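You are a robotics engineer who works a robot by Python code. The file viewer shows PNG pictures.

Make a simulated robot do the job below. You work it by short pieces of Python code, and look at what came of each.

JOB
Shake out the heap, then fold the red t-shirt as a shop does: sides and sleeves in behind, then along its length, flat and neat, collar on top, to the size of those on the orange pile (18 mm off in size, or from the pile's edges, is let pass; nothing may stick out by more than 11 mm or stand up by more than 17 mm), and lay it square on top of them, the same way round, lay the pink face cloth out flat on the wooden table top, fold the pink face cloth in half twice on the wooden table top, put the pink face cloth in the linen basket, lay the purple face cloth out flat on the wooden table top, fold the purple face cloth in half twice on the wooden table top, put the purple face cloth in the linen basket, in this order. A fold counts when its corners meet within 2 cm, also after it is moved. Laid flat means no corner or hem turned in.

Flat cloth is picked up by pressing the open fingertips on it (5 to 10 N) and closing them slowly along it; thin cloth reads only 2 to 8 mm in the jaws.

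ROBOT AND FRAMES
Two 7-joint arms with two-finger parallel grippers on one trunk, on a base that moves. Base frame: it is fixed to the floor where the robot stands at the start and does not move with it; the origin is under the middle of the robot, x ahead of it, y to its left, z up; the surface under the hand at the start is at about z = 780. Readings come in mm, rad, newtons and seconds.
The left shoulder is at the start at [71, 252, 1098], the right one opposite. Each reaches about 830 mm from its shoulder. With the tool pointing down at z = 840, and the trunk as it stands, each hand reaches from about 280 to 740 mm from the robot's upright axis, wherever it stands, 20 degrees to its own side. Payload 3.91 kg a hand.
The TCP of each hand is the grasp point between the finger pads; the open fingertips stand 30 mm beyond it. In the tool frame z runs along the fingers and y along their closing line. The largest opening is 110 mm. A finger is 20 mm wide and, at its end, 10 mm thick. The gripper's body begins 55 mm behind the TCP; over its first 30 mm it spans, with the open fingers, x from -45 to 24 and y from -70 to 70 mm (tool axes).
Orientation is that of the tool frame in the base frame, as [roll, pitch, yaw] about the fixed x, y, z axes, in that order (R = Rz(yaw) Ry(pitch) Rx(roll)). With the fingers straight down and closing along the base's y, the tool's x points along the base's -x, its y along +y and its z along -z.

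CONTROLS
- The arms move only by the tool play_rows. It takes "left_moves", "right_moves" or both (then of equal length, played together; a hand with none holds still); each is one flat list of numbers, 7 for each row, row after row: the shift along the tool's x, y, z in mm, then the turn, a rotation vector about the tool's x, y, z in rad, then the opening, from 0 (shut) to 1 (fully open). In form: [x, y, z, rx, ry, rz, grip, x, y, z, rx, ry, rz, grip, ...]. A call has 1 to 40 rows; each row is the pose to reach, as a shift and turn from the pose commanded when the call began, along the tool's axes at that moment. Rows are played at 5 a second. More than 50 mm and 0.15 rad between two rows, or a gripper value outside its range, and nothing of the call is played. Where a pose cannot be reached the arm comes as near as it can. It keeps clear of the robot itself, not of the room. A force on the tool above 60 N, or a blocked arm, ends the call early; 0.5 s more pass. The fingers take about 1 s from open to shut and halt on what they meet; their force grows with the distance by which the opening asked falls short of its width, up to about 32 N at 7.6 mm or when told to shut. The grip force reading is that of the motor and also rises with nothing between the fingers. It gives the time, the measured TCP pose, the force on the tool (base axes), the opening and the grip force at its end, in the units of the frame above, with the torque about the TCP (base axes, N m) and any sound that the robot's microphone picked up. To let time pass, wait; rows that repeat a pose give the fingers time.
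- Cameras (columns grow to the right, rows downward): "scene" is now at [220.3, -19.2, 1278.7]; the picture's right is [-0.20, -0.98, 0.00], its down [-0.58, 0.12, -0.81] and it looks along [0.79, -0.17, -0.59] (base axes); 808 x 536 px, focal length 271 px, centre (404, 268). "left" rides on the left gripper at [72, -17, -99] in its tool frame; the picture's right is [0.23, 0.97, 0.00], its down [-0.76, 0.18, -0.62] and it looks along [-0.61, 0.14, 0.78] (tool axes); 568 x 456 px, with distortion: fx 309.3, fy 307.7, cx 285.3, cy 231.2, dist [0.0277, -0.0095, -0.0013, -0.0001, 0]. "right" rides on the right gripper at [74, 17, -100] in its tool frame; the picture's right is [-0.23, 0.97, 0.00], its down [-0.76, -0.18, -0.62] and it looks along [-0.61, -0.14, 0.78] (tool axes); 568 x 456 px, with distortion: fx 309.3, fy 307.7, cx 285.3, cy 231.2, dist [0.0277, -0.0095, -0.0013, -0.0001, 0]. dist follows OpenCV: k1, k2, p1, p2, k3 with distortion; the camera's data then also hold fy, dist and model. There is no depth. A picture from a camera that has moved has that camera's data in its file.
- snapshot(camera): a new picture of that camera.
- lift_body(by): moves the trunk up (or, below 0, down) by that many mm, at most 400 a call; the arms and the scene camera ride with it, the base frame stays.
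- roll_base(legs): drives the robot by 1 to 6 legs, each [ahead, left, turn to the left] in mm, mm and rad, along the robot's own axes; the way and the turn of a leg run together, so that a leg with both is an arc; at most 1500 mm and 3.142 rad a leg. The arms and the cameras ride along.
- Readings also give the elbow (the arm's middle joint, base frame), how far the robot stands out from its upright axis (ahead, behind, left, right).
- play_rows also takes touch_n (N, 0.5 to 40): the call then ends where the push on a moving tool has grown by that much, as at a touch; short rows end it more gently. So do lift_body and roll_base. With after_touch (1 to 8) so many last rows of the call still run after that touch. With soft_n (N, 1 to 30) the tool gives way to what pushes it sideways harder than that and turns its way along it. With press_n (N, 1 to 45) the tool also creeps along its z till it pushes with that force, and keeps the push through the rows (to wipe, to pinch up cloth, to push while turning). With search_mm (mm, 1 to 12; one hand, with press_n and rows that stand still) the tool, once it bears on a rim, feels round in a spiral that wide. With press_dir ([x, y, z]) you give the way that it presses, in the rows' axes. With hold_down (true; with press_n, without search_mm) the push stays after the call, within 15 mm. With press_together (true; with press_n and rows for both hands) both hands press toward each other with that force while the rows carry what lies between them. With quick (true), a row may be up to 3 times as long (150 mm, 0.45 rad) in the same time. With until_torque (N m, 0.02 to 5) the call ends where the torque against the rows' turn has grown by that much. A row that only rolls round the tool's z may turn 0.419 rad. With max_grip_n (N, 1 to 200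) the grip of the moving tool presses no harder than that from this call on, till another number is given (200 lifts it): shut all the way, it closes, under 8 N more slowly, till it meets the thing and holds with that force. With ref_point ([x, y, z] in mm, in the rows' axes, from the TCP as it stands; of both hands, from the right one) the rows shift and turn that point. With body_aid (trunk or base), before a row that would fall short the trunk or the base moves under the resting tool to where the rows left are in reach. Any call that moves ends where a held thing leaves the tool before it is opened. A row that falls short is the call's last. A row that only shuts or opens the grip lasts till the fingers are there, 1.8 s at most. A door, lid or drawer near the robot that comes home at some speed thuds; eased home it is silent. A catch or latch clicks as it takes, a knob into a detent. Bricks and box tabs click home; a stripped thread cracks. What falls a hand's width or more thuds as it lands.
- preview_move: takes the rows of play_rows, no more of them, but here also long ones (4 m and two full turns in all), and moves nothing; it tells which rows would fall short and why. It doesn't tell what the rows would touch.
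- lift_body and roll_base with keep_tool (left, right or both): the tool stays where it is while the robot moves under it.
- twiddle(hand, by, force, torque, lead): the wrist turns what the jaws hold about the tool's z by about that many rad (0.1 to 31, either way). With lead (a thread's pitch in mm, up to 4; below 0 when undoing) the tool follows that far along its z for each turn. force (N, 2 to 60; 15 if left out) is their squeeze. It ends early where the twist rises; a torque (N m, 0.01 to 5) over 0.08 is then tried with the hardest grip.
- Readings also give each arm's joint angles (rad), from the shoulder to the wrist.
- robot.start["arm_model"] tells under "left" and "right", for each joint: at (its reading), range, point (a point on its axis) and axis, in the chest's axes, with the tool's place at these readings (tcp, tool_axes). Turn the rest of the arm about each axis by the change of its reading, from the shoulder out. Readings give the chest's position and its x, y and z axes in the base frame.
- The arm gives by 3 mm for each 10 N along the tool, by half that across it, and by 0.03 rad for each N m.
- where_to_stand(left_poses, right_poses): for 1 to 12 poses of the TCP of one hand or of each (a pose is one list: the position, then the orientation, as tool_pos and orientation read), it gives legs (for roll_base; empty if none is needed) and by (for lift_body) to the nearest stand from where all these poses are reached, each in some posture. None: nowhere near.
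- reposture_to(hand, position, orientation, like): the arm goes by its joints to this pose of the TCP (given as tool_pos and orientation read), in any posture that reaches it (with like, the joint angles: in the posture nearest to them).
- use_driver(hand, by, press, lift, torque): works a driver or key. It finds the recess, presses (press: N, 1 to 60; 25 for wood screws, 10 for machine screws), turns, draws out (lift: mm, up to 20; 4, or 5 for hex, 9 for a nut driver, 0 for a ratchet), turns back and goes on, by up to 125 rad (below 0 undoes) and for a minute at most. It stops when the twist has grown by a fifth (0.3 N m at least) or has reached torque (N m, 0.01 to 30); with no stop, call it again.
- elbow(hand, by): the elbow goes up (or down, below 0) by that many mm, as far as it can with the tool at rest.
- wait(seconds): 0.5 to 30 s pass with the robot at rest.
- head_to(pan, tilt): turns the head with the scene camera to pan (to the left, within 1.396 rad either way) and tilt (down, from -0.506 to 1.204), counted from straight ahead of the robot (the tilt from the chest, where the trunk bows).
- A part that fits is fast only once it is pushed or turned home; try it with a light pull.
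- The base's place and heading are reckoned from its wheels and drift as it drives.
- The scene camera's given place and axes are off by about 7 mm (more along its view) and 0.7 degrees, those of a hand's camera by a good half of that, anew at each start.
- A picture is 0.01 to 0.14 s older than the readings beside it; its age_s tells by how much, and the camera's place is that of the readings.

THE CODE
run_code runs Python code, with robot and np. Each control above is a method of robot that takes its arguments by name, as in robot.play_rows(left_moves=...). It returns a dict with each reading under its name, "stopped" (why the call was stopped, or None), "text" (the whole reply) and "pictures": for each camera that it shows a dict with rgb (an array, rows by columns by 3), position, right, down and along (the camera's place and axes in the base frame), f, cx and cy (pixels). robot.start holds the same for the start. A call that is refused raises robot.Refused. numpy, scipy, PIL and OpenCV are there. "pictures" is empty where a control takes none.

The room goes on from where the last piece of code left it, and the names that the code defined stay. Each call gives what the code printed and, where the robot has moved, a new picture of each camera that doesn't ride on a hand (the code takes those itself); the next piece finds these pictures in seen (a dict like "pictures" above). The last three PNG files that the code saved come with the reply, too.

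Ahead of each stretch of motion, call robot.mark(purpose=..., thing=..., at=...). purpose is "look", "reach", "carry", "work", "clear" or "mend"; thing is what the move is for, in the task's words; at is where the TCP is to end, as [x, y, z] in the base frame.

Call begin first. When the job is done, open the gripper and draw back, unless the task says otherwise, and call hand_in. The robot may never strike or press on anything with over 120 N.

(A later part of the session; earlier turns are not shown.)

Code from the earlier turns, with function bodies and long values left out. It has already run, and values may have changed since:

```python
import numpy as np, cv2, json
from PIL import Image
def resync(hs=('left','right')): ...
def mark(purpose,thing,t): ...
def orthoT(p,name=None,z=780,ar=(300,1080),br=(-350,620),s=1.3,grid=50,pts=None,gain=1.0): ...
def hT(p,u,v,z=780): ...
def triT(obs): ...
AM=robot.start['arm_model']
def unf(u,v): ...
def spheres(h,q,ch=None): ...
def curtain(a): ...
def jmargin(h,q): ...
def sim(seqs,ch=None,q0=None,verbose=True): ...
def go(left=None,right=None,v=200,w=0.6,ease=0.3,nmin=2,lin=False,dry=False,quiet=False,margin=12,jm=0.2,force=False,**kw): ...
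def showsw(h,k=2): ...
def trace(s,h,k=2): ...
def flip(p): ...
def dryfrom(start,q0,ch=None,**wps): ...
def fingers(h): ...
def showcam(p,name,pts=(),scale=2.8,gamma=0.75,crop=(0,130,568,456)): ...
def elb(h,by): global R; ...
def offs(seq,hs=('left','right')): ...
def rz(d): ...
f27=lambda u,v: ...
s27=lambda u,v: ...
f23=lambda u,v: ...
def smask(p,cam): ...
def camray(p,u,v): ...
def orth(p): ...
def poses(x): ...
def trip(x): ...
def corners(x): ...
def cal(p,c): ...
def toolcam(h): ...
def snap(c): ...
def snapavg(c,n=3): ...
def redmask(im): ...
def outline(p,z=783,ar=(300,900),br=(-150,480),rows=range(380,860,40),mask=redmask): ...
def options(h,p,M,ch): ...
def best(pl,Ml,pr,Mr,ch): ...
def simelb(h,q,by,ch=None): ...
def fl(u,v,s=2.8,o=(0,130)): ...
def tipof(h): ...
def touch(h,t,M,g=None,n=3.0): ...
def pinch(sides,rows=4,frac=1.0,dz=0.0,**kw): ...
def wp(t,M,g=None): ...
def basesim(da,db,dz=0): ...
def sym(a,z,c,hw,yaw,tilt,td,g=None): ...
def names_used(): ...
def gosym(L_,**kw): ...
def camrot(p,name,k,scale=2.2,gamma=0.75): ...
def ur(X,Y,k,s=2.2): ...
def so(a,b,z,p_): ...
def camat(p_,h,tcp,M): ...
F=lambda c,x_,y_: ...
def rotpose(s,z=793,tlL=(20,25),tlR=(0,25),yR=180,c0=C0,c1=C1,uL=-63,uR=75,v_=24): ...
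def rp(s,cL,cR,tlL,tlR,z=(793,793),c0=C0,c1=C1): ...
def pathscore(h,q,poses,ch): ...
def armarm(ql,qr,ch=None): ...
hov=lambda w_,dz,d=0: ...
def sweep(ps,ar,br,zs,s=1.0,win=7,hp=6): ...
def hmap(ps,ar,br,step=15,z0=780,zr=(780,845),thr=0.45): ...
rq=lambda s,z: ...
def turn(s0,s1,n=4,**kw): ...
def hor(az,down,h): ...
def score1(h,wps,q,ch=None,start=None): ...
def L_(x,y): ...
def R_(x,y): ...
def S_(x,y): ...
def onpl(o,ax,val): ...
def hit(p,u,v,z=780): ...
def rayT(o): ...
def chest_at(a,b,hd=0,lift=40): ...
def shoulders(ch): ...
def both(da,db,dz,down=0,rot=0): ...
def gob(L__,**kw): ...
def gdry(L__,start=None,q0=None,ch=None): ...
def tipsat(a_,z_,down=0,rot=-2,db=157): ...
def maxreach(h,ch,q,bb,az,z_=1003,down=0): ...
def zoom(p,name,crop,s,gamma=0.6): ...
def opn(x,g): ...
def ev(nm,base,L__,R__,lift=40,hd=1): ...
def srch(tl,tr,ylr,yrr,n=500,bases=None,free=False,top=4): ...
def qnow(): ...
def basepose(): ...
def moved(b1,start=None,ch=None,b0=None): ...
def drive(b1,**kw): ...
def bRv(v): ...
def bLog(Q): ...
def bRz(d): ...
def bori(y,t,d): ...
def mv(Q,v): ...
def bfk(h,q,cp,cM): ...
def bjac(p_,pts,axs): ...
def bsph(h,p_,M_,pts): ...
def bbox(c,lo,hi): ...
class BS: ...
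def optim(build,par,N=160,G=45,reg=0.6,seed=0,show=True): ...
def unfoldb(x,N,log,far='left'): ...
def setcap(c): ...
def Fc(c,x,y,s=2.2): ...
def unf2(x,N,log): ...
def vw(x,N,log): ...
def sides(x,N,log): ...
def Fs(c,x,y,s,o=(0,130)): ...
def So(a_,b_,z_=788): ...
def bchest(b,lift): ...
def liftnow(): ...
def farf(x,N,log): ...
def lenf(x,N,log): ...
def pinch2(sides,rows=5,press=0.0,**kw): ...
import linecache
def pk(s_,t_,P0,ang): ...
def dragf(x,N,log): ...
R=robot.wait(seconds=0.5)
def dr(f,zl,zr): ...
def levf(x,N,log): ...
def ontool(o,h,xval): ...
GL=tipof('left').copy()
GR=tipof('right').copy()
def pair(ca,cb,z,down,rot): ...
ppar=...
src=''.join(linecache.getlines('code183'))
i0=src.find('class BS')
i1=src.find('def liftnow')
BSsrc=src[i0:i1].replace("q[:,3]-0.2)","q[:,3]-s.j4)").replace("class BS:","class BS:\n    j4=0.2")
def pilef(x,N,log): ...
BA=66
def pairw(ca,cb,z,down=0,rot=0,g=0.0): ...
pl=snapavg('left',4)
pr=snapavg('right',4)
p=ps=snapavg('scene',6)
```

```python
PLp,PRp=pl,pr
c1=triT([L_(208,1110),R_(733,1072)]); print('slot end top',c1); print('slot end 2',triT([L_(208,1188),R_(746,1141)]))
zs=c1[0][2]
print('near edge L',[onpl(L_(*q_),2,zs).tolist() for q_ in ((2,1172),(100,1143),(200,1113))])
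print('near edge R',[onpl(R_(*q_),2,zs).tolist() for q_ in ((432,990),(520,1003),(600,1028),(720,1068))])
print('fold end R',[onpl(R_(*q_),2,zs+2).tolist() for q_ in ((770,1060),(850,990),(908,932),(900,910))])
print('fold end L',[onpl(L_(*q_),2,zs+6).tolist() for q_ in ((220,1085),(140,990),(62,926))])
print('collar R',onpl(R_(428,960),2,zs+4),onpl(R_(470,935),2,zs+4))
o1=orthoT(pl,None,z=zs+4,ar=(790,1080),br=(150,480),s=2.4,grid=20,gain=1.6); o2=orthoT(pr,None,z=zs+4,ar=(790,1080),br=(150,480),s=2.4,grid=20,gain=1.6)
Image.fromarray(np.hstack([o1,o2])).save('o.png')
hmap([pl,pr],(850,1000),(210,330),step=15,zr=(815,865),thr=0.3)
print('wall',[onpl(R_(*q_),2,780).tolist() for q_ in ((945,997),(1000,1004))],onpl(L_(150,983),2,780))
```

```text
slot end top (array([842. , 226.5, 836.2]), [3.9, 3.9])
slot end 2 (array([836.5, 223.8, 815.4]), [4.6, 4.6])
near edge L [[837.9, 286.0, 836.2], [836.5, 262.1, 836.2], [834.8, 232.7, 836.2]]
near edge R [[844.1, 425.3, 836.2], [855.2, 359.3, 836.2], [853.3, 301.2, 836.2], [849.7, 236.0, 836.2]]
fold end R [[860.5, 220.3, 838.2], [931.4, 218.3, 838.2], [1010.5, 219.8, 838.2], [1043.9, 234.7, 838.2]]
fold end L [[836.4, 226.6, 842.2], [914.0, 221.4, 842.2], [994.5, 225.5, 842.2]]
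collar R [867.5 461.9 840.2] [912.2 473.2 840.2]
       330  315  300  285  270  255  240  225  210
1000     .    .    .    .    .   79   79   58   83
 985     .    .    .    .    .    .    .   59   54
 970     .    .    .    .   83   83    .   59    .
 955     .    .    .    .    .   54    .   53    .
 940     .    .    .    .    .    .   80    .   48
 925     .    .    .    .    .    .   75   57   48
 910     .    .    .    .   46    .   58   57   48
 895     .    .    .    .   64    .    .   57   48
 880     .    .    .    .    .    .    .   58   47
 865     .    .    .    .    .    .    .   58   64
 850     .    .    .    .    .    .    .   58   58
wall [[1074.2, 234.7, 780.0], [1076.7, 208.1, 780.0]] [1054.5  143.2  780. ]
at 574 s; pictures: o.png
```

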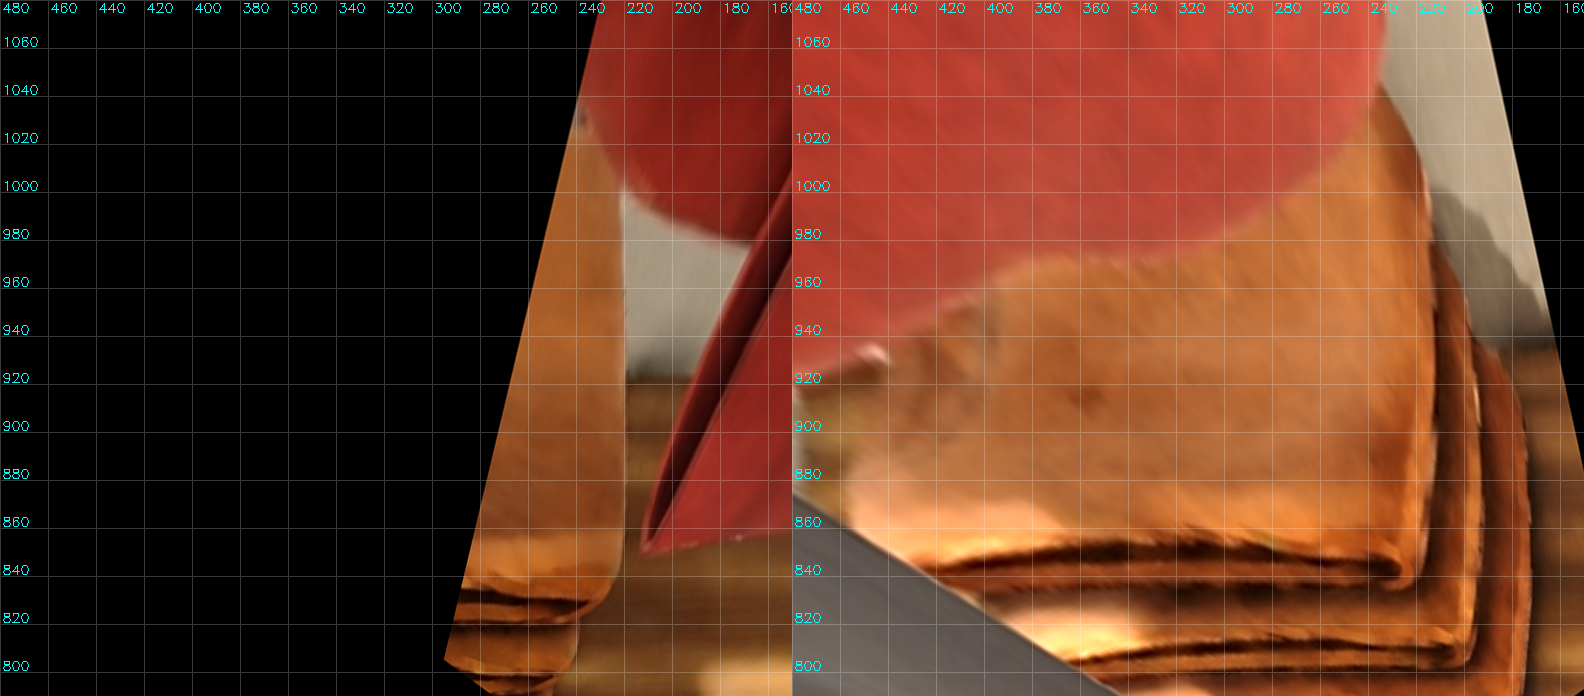

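```python
print('corner',onpl((ps,300,125),0,1052),onpl((ps,297,100),0,1052),'skirt',[hT(ps,x_,y_,0).round() for x_,y_ in ((268,530),(320,370))],'hamper',[hT(ps,x_,y_,0).round() for x_,y_ in ((388,430),(456,436))], 'rim',[hT(ps,x_,y_,250).round() for x_,y_ in ((385,418),(464,424))],'table edge',[hT(ps,x_,y_,780).round() for x_,y_ in ((250,320),(450,333),(660,348))])
zoom(ps,'s.png',(220,280,560,536),3,0.7)
CB=317; CA=913; RF=-2
def pilef(x,N,log):
    s=BS(N,log=log); o=np.zeros(N); s.j4=-0.06
    s.base((o+BA,x['bb'],x['hd']),n=4)
    s.move(*pair(x['ca'],CB+x['db'],o+945,x['d1'],x['r1']),n=8)
    la=s.tipp('left')[:,0]; ra=s.tipp('right')[:,0]
    if log: print(s.q)
    s.move(*pair(x['ca']-12,CB+x['db']*0.8,o+928,x['d1']+1,x['r1']),n=6)
    s.move(*pair(x['ca']-38,CB+x['db']/2,o+897,x['d2'],x['r1']*0.55+RF*0.45),n=4)
    s.j4=0.05
    s.base((BA-x['bk'],x['bb']+x['db2'],x['hd']+x['dh']),lift=x['lf'],keep=True,n=3)
    s.move(*pair(o+CA-22,o+CB,o+868,o+10,o+RF),n=4)
    s.move(*pair(o+CA,o+CB,o+866,o+10,o+RF),n=2)
    dl=(la-ra)/120; sl=np.maximum.reduce([1015-(la+40*dl),1018-(la-23*dl+10),1022-(ra+32*dl+33),1026-(ra-28*dl+57)])
    s.pen=1.2*sl-20
    if log: print('left',la,'right',ra,'slack',sl)
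    return s
WALL=598
ppar2={k:v for k,v in ppar.items() if k not in ('a0','b0','z0','r0','sl','sr')}; ppar2.update(bb=(215,170,240),d2=(9,3,13),lf=(-60,-95,20),bk=(25,0,90))
xp=optim(pilef,ppar2,N=200,G=50,reg=0.3)
```

```text
corner [1052.   636.8  835.5] [1052.   625.7  911. ] skirt [array([ 54., 583.,   0.]), array([560., 588.,   0.])] hamper [array([364., 257.,   0.]), array([374.,   1.,   0.])] rim [array([339., 253., 250.]), array([350.,  13., 250.])] table edge [array([321., 453., 780.]), array([335., 123., 780.]), array([ 346., -200.,  780.])]
score 10.1 min 25.4 {'bb': 217.0, 'hd': 4.0, 'ca': 979.0, 'db': -7.0, 'd1': 4.0, 'r1': -5.0, 'd2': 7.0, 'bk': 8.0, 'db2': -4.0, 'dh': 1.0, 'lf': -23.0}
  base {} Lelb [451. 469. 917.] Relb [489. -66. 935.] tips [939. 299. 995.] [918. 181. 997.]
  move {'ljm': 29, 'rjm': 23} Lelb [462. 449. 981.] Relb [484.  65. 968.] tips [986. 369. 945.] [972. 251. 945.]
{'left': array([[ 2.06, -0.06, -1.13,  0.24,  0.75, -0.05, -1.22]]), 'right': array([[ 2.02, -0.13, -1.13,  0.41, -0.25, -0.39, -0.23]])}
  move {'ljm': 27, 'lik': 41, 'lwall': 43, 'rjm': 26} Lelb [457. 477. 939.] Relb [486.  42. 948.] tips [974. 371. 928.] [960. 252. 928.]
  move {'lwall': 21, 'lfurn': 26, 'rjm': 43} Lelb [439. 499. 884.] Relb [485.  11. 919.] tips [946. 373. 897.] [936. 254. 897.]
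  base {'ljm': 19, 'lwall': 32, 'rjm': 33} Lelb [430. 448. 983.] Relb [460.  51. 973.] tips [946. 373. 897.] [936. 254. 897.]
  move {'ljm': 43, 'lwall': 28, 'lfurn': 30} Lelb [384. 493. 887.] Relb [454.  -7. 932.] tips [895. 377. 868.] [887. 257. 868.]
  move {'lwall': 35, 'lfurn': 42} Lelb [402. 477. 914.] Relb [457.  18. 945.] tips [917. 377. 866.] [909. 257. 866.]
left [985.7] right [972.3] slack [24.87]
at 574 s; pictures: s.png
```

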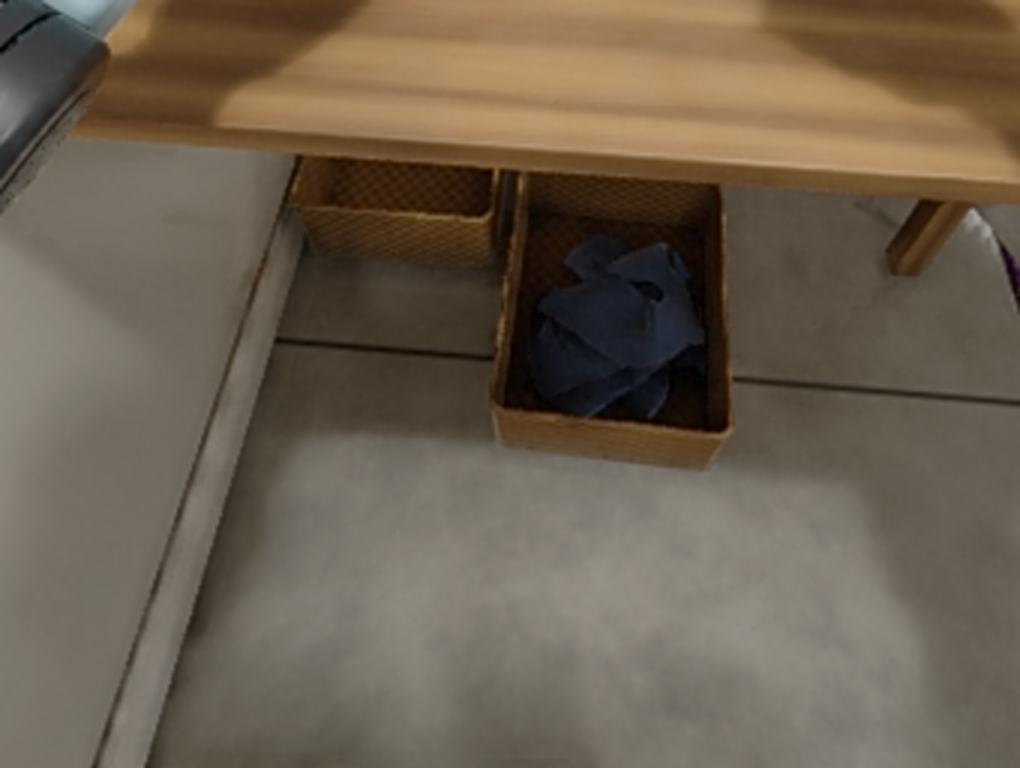

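```python
WALL=602
mark('carry','red t-shirt',(905,240,998))
drive((66,217,4))
print([l for l in R['text'].split('\n') if not any(l.startswith(k) for k in ('time_s','left_','right_','trunk travel','robot x','chest','head pan'))])
pl=snapavg('left',4); pr=snapavg('right',4); camrot(pl,'l.png',1,2.2,0.6); camrot(pr,'r.png',-1,2.2,0.6)
p=ps=snapavg('scene',6); zoom(p,'s.png',(280,60,500,260),5,0.6); print(tipof('left'),tipof('right'))
```

```text
t 575.7 stopped None
  left [910.2 314.8 998.2] z [ 0.97 -0.24  0.  ] y [-0.  0.  1.] w 12.5 gf 19.2 F [ 0.4 -2.8 -1.6] elb [451. 475. 918.] q [ 1.83 -0.03 -0.66  0.85  0.06 -0.4  -1.02]
  right [889.1 185.6 999.9] z [0.99 0.14 0.  ] y [ 0. -0. -1.] w 8.8 gf 16.6 F [ 0.7  0.8 -1.6] elb [492. -60. 937.] q [ 1.92  0.26 -1.12  1.19 -0.15 -0.78 -0.35]
base [ 63.36 219.87] 0.075 [880.0, 320.0, 320.0, 390.0] chest [ 132.34  225.58 1022.3 ] [ 0.82  0.06 -0.58] [-270.0, 244.0]
pose [ 63.4 219.9   4.3]
['stands out: [880.0, 320.0, 320.0, 390.0]', 'stops so far: 6']
[939.32 307.61 998.25] [ 918.81  189.82 1000.01]
at 576 s; pictures: scene, l.png, r.png, s.png
```

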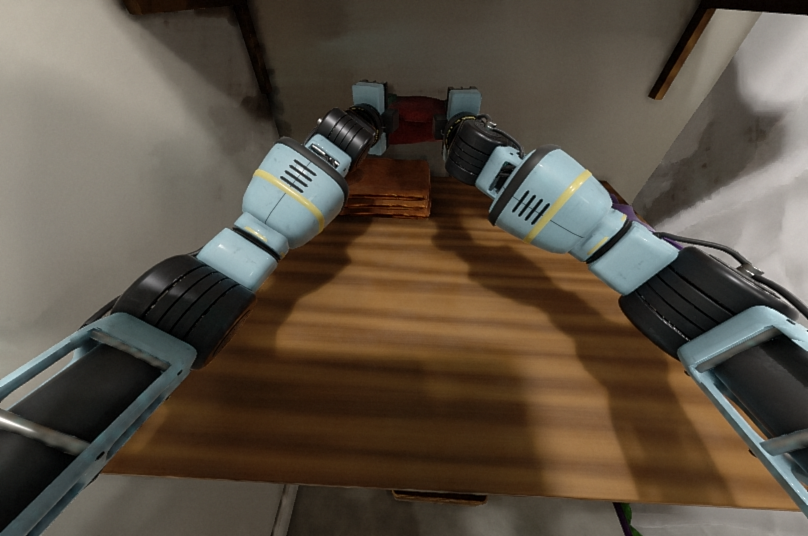

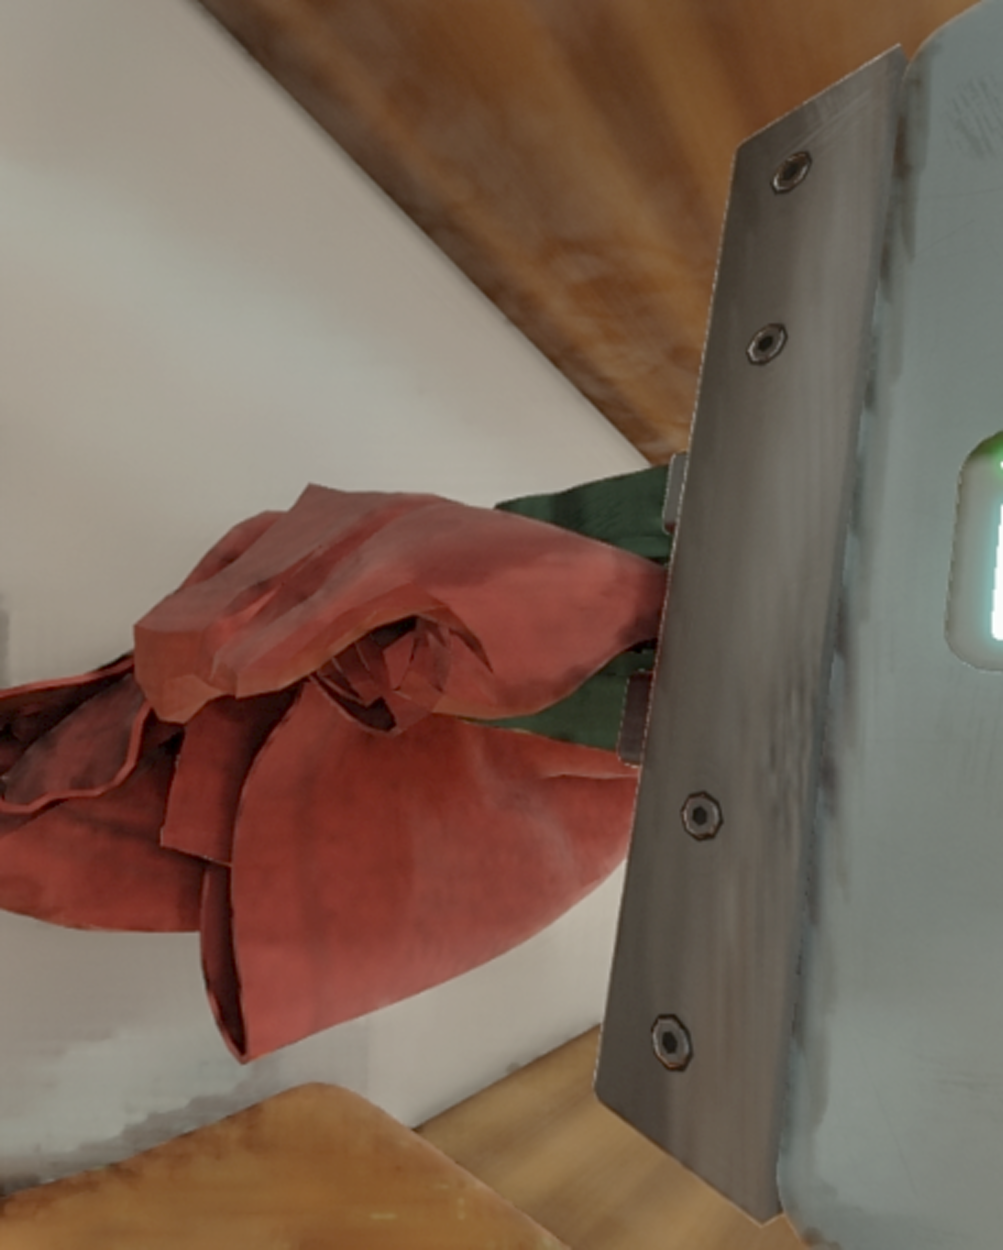

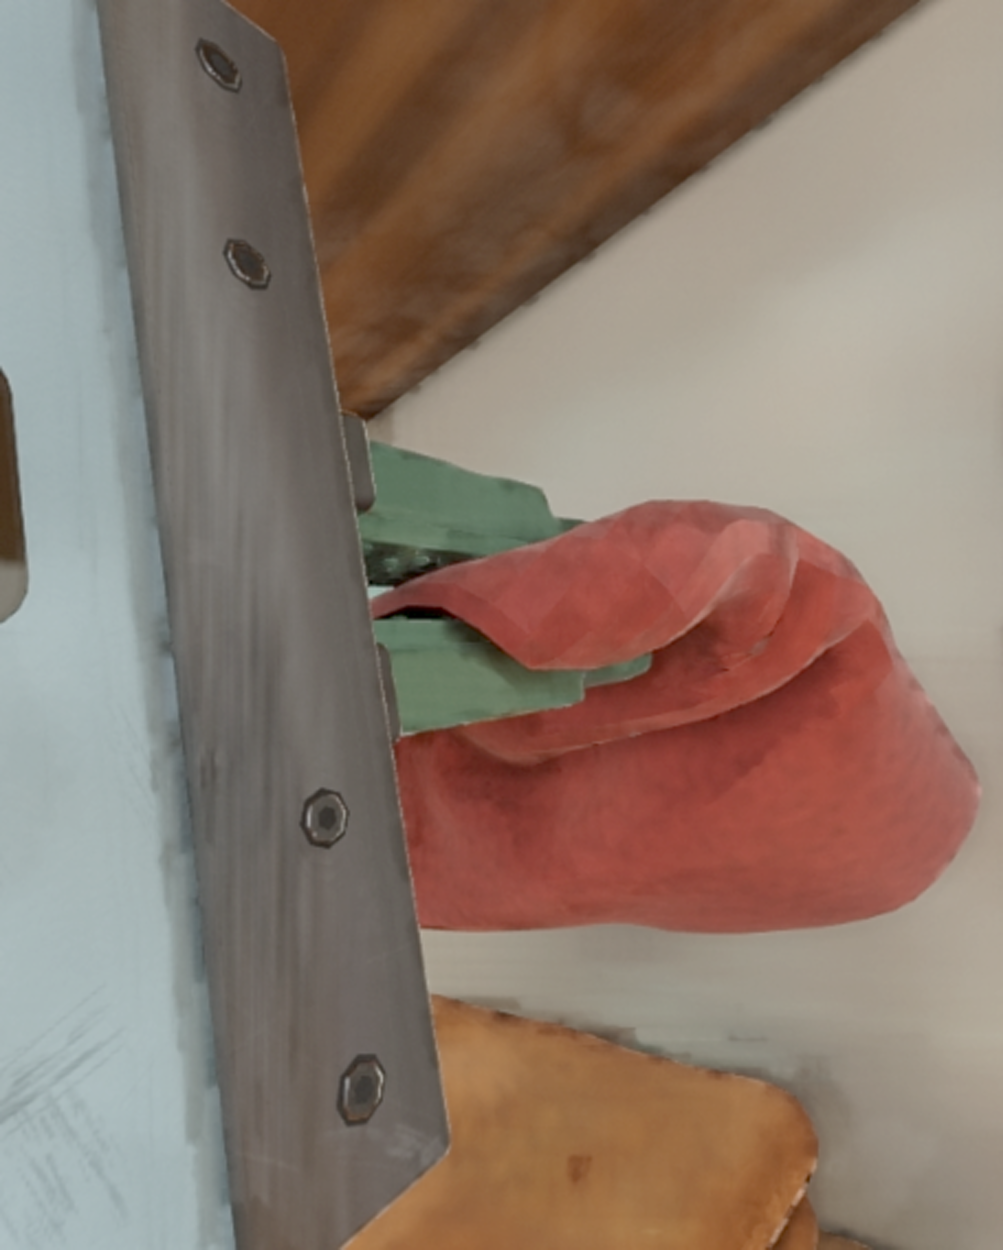

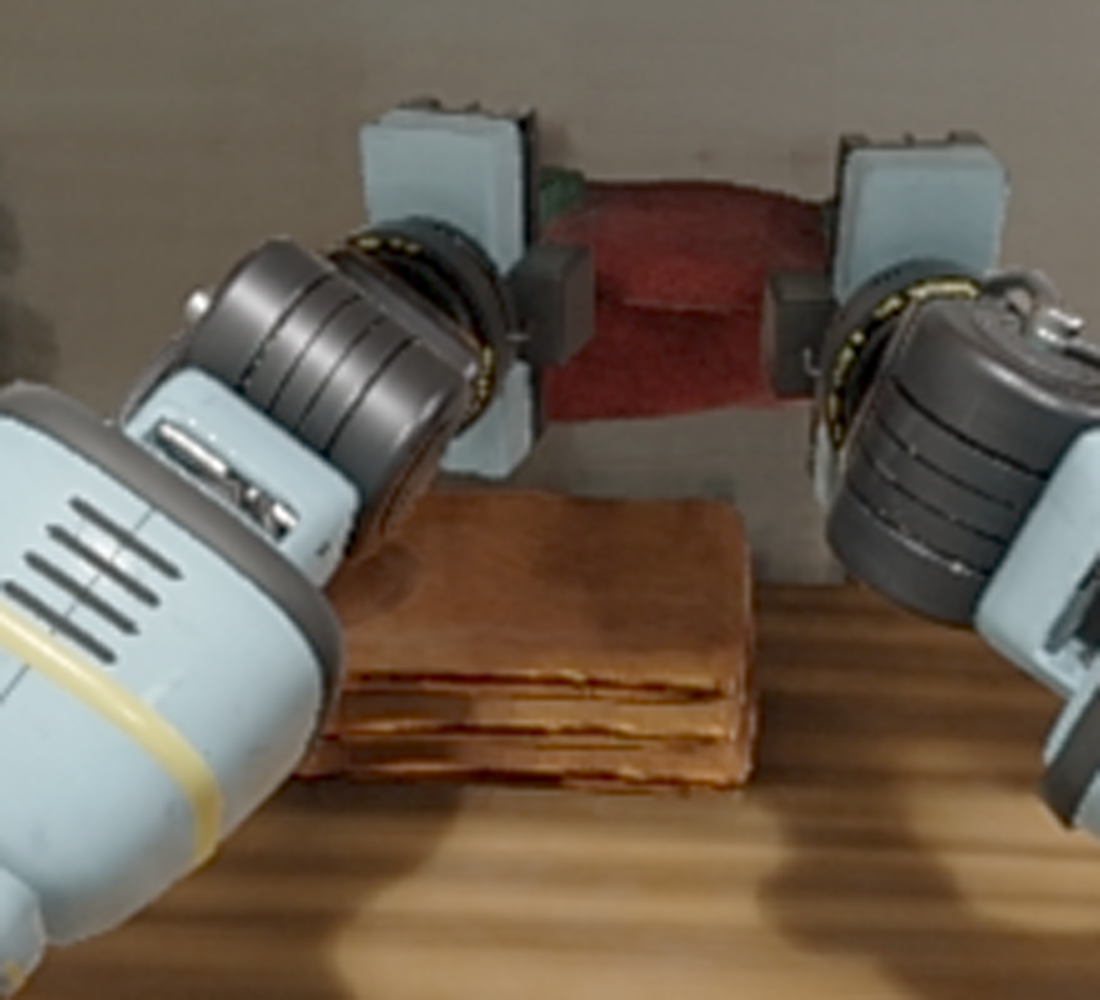

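```python
print('far corner',triT([L_(325,1083),R_(775,1088)]))
for z_ in (838,843,848):
    print(z_,'far L',[onpl(L_(*q_),2,z_).tolist()[:2] for q_ in ((2,1197),(130,1156),(270,1098))],'fold L',[onpl(L_(*q_),2,z_).tolist()[:2] for q_ in ((370,1104),(470,1175),(555,1246))])
    print(z_,'far R',[onpl(R_(*q_),2,z_).tolist()[:2] for q_ in ((436,997),(590,1038),(740,1077))],'fold R',[onpl(R_(*q_),2,z_-8).tolist()[:2] for q_ in ((816,1140),(800,1200),(768,1246))])
print('wall',onpl(L_(415,1128),2,780),onpl(L_(598,1025),2,780),onpl(R_(840,1242),2,780))
o1=orthoT(pl,None,z=841,ar=(790,1080),br=(150,480),s=1.8,grid=20,gain=1.6); o2=orthoT(pr,None,z=841,ar=(790,1080),br=(150,480),s=1.8,grid=20,gain=1.6); o3=orthoT(ps,None,z=841,ar=(790,1080),br=(150,480),s=1.8,grid=20,gain=2.6)
Image.fromarray(np.hstack([o1,o2,o3])).save('o.png')
for x_,y_ in ((550,419),(650,415),(730,407),(810,398)):
    o=(ps,280+(x_+.5)/5-.5,60+(y_+.5)/5-.5); print([onpl(o,0,a_).tolist() for a_ in (920,950,980)])
st,q1=gdry([pairw(955,280,985,2,-7),pairw(976,310,952,4,-5)])
```

```text
far corner (array([1018.6,  232.9,  846.9]), [4.7, 4.7])
838 far L [[1026.5, 325.1], [1023.8, 294.8], [1025.9, 247.6]] fold L [[1004.1, 221.3], [958.4, 219.5], [924.8, 221.6]]
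838 far R [[1041.0, 445.0], [1041.8, 331.6], [1043.3, 259.6]] fold R [[1033.9, 229.7], [1005.2, 223.0], [984.3, 223.0]]
843 far L [[1019.3, 328.4], [1016.7, 299.2], [1018.8, 253.6]] fold L [[997.7, 228.2], [953.6, 226.5], [921.3, 228.5]]
843 far R [[1032.7, 433.0], [1033.5, 323.5], [1034.9, 254.1]] fold R [[1026.3, 225.4], [998.6, 218.9], [978.3, 218.9]]
848 far L [[1012.2, 331.6], [1009.6, 303.5], [1011.6, 259.6]] fold L [[991.3, 235.2], [948.9, 233.6], [917.7, 235.5]]
848 far R [[1024.4, 420.9], [1025.2, 315.4], [1026.6, 248.5]] fold R [[1018.7, 221.1], [991.9, 214.8], [972.4, 214.9]]
wall [1051.1  135.2  780. ] [1059.1  -56.6  780. ] [1059.3  243.8  780. ]
[[920.0, 313.4, 920.4], [950.0, 317.3, 908.6], [980.0, 321.1, 896.9]]
[[920.0, 268.3, 923.8], [950.0, 270.0, 912.1], [980.0, 271.7, 900.5]]
[[920.0, 232.9, 928.5], [950.0, 232.8, 917.1], [980.0, 232.8, 905.7]]
[[920.0, 198.1, 933.5], [950.0, 196.3, 922.4], [980.0, 194.6, 911.2]]
  sim left ikerr 0.2 jm 0.05 j4 {'wall': (48, 'elbow'), 'table': (69, 'elbow')} q [ 2.05 -0.08 -1.04  0.25  0.72 -0.07 -1.27] elb [462. 451. 983.]
  sim right ikerr 0.2 jm 0.34 j2 {} q [ 1.99 -0.06 -1.13  0.55 -0.2  -0.46 -0.27] elb [490.  49. 961.]
  arm-arm 82
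--
at 576 s; pictures: o.png
```

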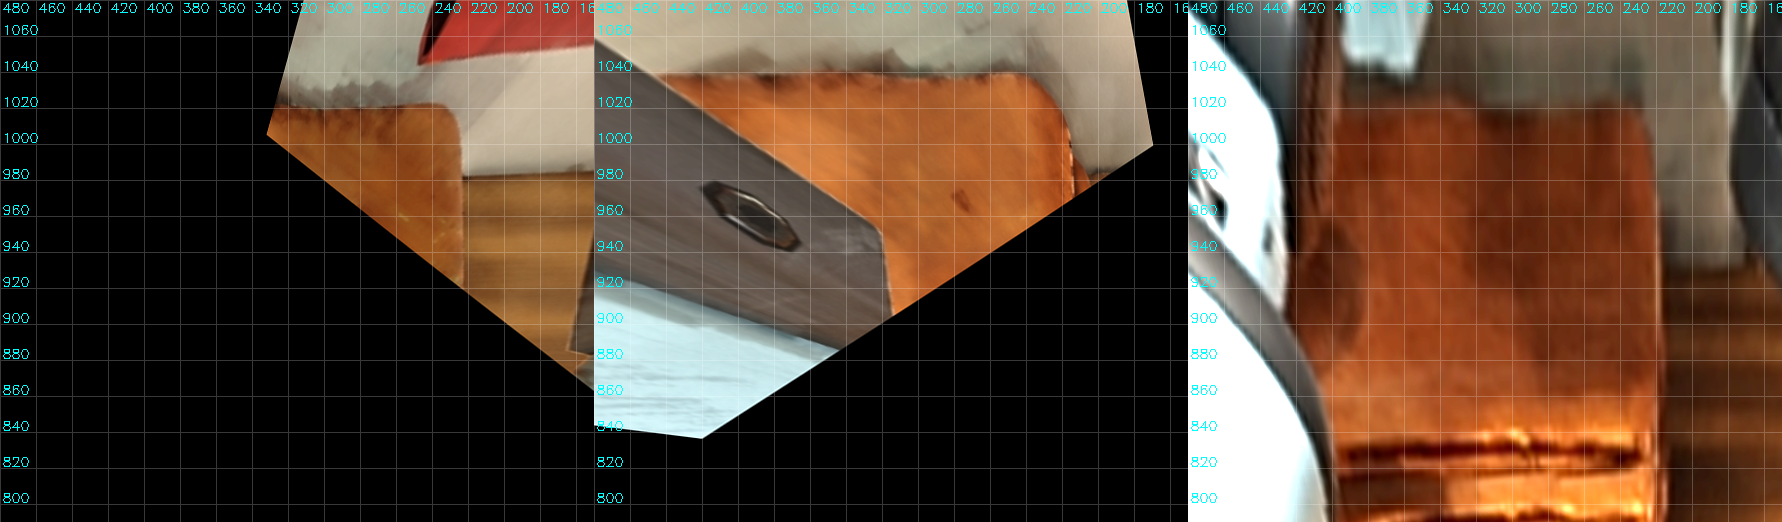

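```python
CB=319; CA=911
mark('carry','red t-shirt',(948,312,942))
gob([pairw(955,280,985,2,-7),pairw(976,311,955,3,-5),pairw(974.5,313,940,4,-5)],v=90,jm=0.0)
pl=snapavg('left',4); pr=snapavg('right',4); camrot(pl,'l.png',1,2.2,0.6); camrot(pr,'r.png',-1,2.2,0.6)
p=ps=snapavg('scene',6); zoom(p,'s.png',(280,60,500,260),5,0.6); print(tipof('left'),tipof('right'))
```

```text
sim left ikerr 0.2 jm 0.07 j4 {'wall': (47, 'elbow'), 'table': (65, 'elbow')} q [ 2.01 -0.06 -0.94  0.3   0.55 -0.08 -1.21] elb [461. 459. 971.]
  sim right ikerr 0.1 jm 0.33 j2 {} q [ 1.98 -0.07 -1.13  0.54 -0.25 -0.45 -0.23] elb [488.  52. 955.]
  arm-arm 82
left joints allow a turn about the tool's z of: [4.712, -4.538]|right joints allow a turn about the tool's z of: [2.793, -3.665]|stops so far: 6
t 578.8 stopped None
  left [952.  377.5 942.1] z [ 0.98 -0.19 -0.07] y [ 0.07 -0.01  1.  ] w 12.5 gf 19.8 F [ 0.6 -2.7 -1.6] elb [461. 459. 970.] q [ 2.   -0.06 -0.9   0.3   0.5  -0.09 -1.19]
  right [938.8 248.1 942.3] z [ 0.98  0.19 -0.07] y [-0.07  0.01 -1.  ] w 8.8 gf 16.2 F [ 0.3  0.6 -1.4] elb [489.  52. 954.] q [ 1.97 -0.08 -1.11  0.54 -0.26 -0.45 -0.23]
[981.2  372.39 940.  ] [967.8  253.61 940.  ]
at 579 s; pictures: scene, l.png, r.png, s.png
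```

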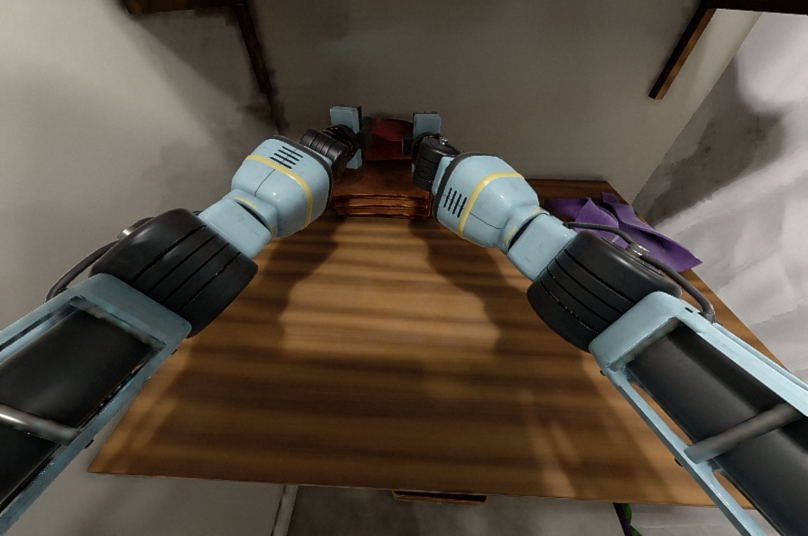

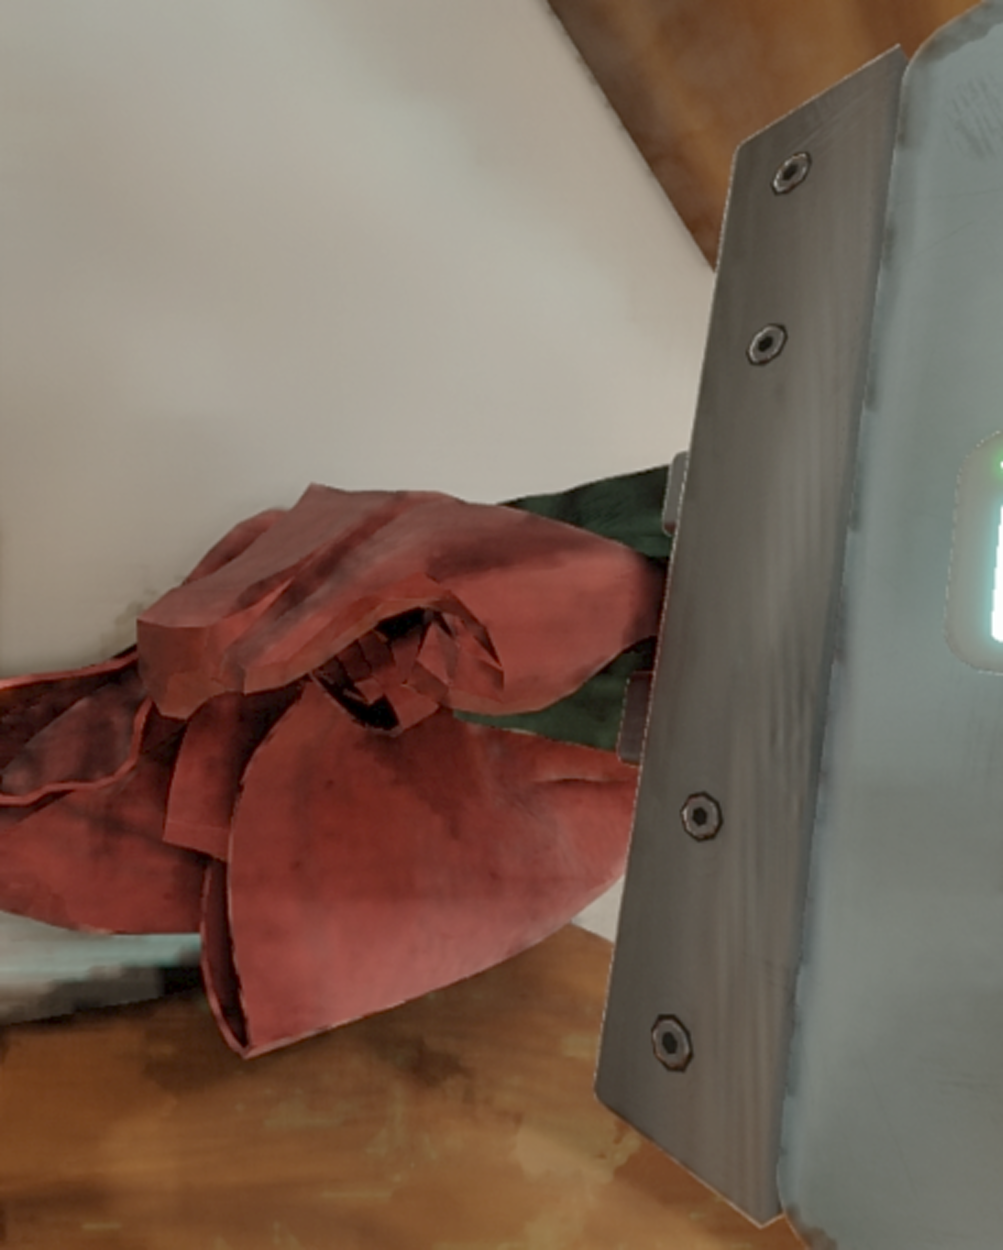

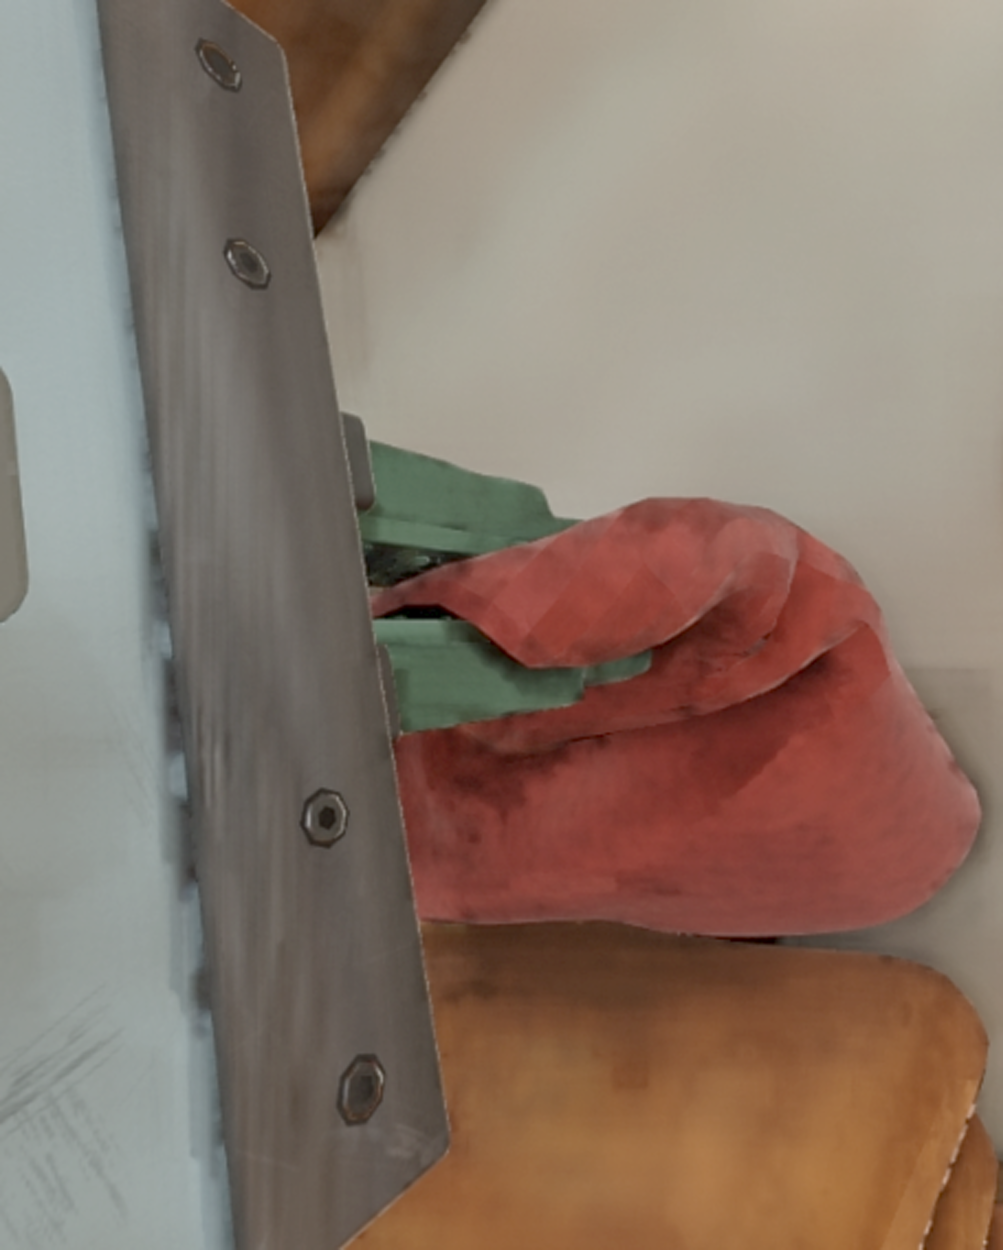

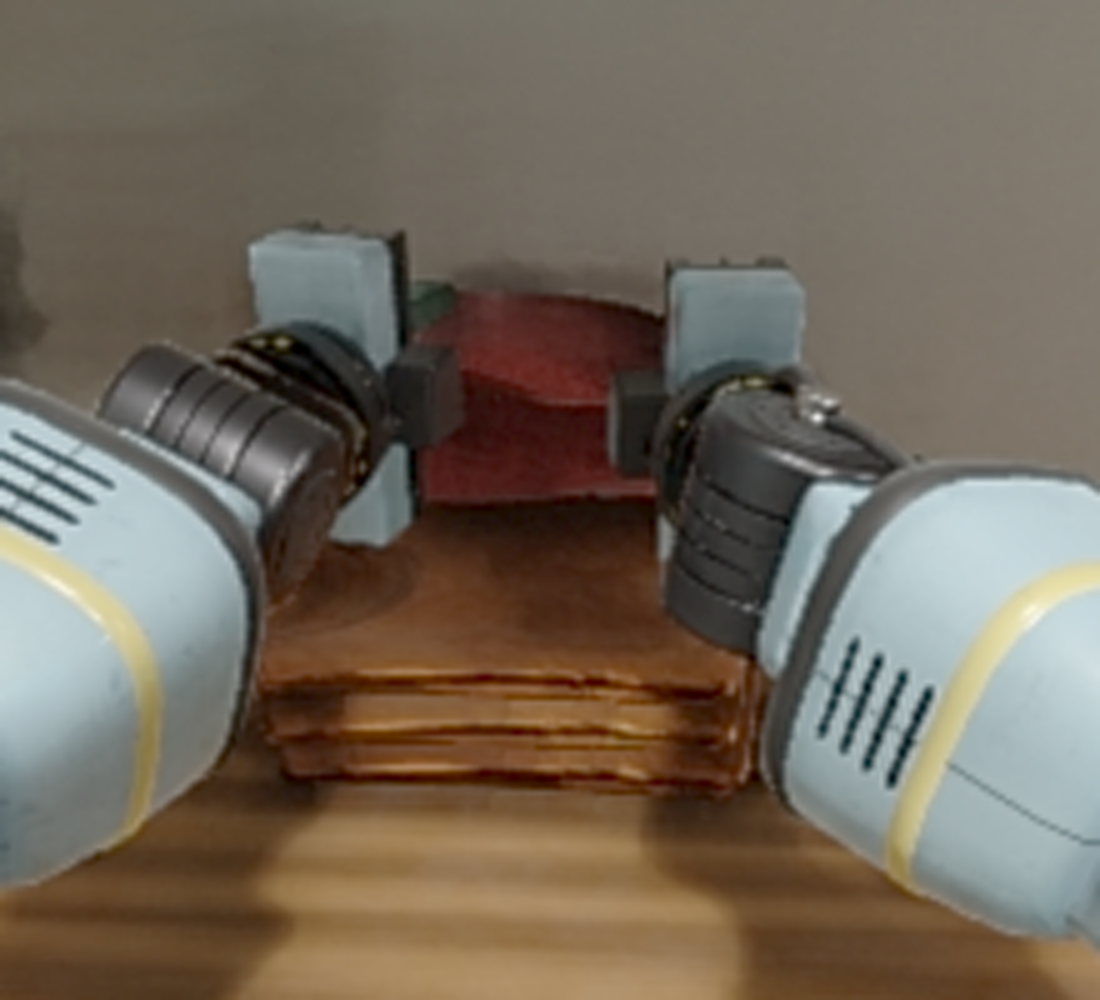

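```python
print('corner',[onpl(L_(245,1057),2,z_).tolist() for z_ in (842,848,854)])
def layf(x,N,log):
    s=BS(N,log=log); o=np.zeros(N); s.j4=-0.06
    s.move(*pair(o+968,o+314,o+925,o+7,o-5),n=4)
    s.move(*pair(o+950,o+315,o+910,o+13,o-4.5),n=4)
    s.move(*pair(o+934,o+316,o+899,o+16,o-4),n=4)
    s.j4=0.05
    s.base((63.4-x['bk'],219.9+x['db2'],4.3+x['dh']),lift=x['lf'],keep=True,n=3)
    s.move(*pair(o+912,o+CB,o+880,o+16,o-3),n=3)
    s.move(*pair(o+889,o+CB,o+864,o+13,o+RF),n=3)
    s.move(*pair(o+CA,o+CB,o+863,o+11,o+RF),n=2)
    return s
xp=optim(layf,dict(bk=(40,0,90),db2=(0,-40,10),dh=(0,-3,8),lf=(-95,-95,-94.9)),N=120,G=20,reg=1)
xp=optim(layf,dict(bk=(0,0,0.1),db2=(0,0,0.1),dh=(0,0,0.1),lf=(-30,-95,40)),N=120,G=20,reg=1)
```

```text
corner [[986.4, 384.5, 842.0], [977.8, 390.7, 848.0], [969.2, 396.9, 854.0]]
score -2.6 min 7.2 {'bk': 31.0, 'db2': -29.0, 'dh': 1.0, 'lf': -95.0}
  move {'ljm': 40, 'rjm': 34} Lelb [457. 471. 959.] Relb [485.  50. 952.] tips [975. 373. 925.] [961. 255. 925.]
  move {'lwall': 23, 'rjm': 40} Lelb [451. 501. 932.] Relb [488.  27. 944.] tips [956. 374. 910.] [944. 256. 910.]
  move {'lwall': 7} Lelb [445. 518. 916.] Relb [488.  12. 936.] tips [940. 375. 899.] [928. 257. 899.]
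  base {'ljm': 12, 'lwall': 24, 'rjm': 7} Lelb [423. 439. 976.] Relb [445.  74. 978.] tips [940. 375. 899.] [928. 257. 899.]
  move {'lwall': 29, 'rjm': 24} Lelb [411. 496. 927.] Relb [455.  25. 942.] tips [917. 379. 880.] [907. 259. 880.]
  move {'lwall': 7, 'lfurn': 28} Lelb [393. 518. 885.] Relb [453.  -5. 912.] tips [893. 379. 864.] [885. 259. 864.]
  move {'lwall': 18, 'lfurn': 35, 'rjm': 39} Lelb [404. 493. 901.] Relb [451.  22. 922.] tips [915. 379. 863.] [907. 259. 863.]
score 3.1 min 7.3 {'bk': 0.0, 'db2': 0.0, 'dh': 0.0, 'lf': -8.0}
  move {'ljm': 40, 'rjm': 34} Lelb [457. 471. 959.] Relb [485.  50. 952.] tips [975. 373. 925.] [961. 255. 925.]
  move {'lwall': 23, 'rjm': 40} Lelb [451. 501. 932.] Relb [488.  27. 944.] tips [956. 374. 910.] [944. 256. 910.]
  move {'lwall': 7} Lelb [445. 518. 916.] Relb [488.  12. 936.] tips [940. 375. 899.] [928. 257. 899.]
  base {'lwall': 14, 'rjm': 40} Lelb [433. 487. 983.] Relb [467.  41. 992.] tips [940. 375. 899.] [928. 257. 899.]
  move {'lwall': 15} Lelb [415. 510. 944.] Relb [463.  18. 969.] tips [917. 379. 880.] [907. 259. 880.]
  move {'lwall': 7} Lelb [392. 518. 905.] Relb [453.  -3. 943.] tips [893. 379. 864.] [885. 259. 864.]
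  move {'lwall': 17} Lelb [405. 495. 922.] Relb [454.  23. 951.] tips [915. 379. 863.] [907. 259. 863.]
at 579 s; pictures: none, as the robot has not moved
```

```python
def layf(x,N,log):
    s=BS(N,log=log); o=np.zeros(N); s.j4=-0.06
    s.move(*pair(o+968,o+314,o+925,o+7,o-5),n=4)
    s.swv(x['sl'],0,n=3)
    s.move(*pair(o+950,o+315,o+910,o+13,o-4.5),n=4)
    s.move(*pair(o+934,o+316,o+899,o+16,o-4),n=4)
    s.j4=0.05
    s.base(None,lift=x['lf'],keep=True,n=3)
    s.move(*pair(o+912,o+CB,o+880,o+16,o-3),n=3)
    s.move(*pair(o+889,o+CB,o+864,o+13,o+RF),n=3)
    s.move(*pair(o+CA,o+CB,o+863,o+11,o+RF),n=2)
    return s
xp=optim(layf,dict(sl=(-0.3,-1,1),lf=(-10,-95,40)),N=120,G=20,reg=1)
```

```text
score 31.8 min 34.9 {'sl': -0.46, 'lf': -4.0}
  move {'ljm': 40, 'rjm': 34} Lelb [457. 471. 959.] Relb [485.  50. 952.] tips [975. 373. 925.] [961. 255. 925.]
  swivel {'ljm': 36, 'rjm': 35} Lelb [455. 462. 951.] Relb [485.  50. 952.] tips [975. 373. 925.] [961. 255. 925.]
  move {'ljm': 39, 'lwall': 44, 'rjm': 40} Lelb [447. 480. 916.] Relb [488.  27. 944.] tips [956. 374. 910.] [944. 256. 910.]
  move {'lwall': 35, 'lfurn': 37} Lelb [440. 490. 895.] Relb [488.  12. 936.] tips [940. 375. 899.] [928. 257. 899.]
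  base {'ljm': 42, 'lwall': 39, 'rjm': 39} Lelb [429. 471. 975.] Relb [466.  43. 995.] tips [940. 375. 899.] [928. 257. 899.]
  move {'lwall': 41, 'rjm': 44} Lelb [408. 484. 931.] Relb [462.  20. 972.] tips [917. 379. 880.] [907. 259. 880.]
  move {'lwall': 39, 'lfurn': 34} Lelb [382. 486. 892.] Relb [452.  -1. 945.] tips [893. 379. 864.] [885. 259. 864.]
  move {'ljm': 42} Lelb [399. 472. 916.] Relb [453.  25. 954.] tips [915. 379. 863.] [907. 259. 863.]
at 579 s; pictures: none, as the robot has not moved
```

```python
def pw(ca,cb,z,down,rot,g=0.0,dzr=3.0):
    x_=pairw(ca,cb,z,down,rot,g); x_['right']=(x_['right'][0]+[0,0,dzr],)+x_['right'][1:]; return x_
mark('carry','red t-shirt',(905,316,907))
gob([pw(968,314,924,7,-5,dzr=1)],v=50,jm=0.0,quiet=True)
elb('left',-8); resync()
gob([pw(950,315,909,13,-4.5),pw(934,316,898,16,-4)],v=50,jm=0.0)
pl=snapavg('left',4); pr=snapavg('right',4); camrot(pl,'l.png',1,2.2,0.6); camrot(pr,'r.png',-1,2.2,0.6)
p=ps=snapavg('scene',6); zoom(p,'s.png',(280,60,500,260),5,0.6); print(tipof('left'),tipof('right'))
```

```text
left joints allow a turn about the tool's z of: [4.363, -3.142]|right joints allow a turn about the tool's z of: [2.793, -3.665]|stops so far: 6
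elbow left [458. 473. 945.] [ 1.92 -0.03 -0.72  0.47  0.39 -0.23 -1.25] None
  sim left ikerr 0.1 jm 0.31 j4 {'wall': (15, 'elbow'), 'table': (43, 'elbow')} q [ 1.78  0.08 -0.7   0.86  0.32 -0.58 -1.17] elb [444. 509. 900.]
  sim right ikerr 0.2 jm 0.36 j2 {'table': (72, 'elbow')} q [ 1.9   0.06 -1.12  0.9   0.12 -0.71 -0.49] elb [491.   7. 930.]
  arm-arm 81
left joints allow a turn about the tool's z of: [3.84, -2.269]|right joints allow a turn about the tool's z of: [2.793, -3.665]|stops so far: 6
t 582.8 stopped None
  left [910.6 380.8 907.2] z [ 0.94 -0.17 -0.28] y [ 0.28 -0.02  0.96] w 12.5 gf 19.1 F [ 0.8 -2.8 -1.2] elb [443. 507. 898.] q [ 1.77  0.07 -0.67  0.86  0.32 -0.59 -1.19]
  right [900.3 249.8 908.6] z [ 0.94  0.21 -0.27] y [-0.28  0.02 -0.96] w 8.8 gf 16.3 F [ 0.2  0.6 -0.9] elb [491.   5. 930.] q [ 1.9   0.06 -1.12  0.9   0.12 -0.71 -0.5 ]
[939.66 375.5  898.  ] [928.34 256.5  901.  ]
at 585 s; pictures: scene, l.png, r.png, s.png
```

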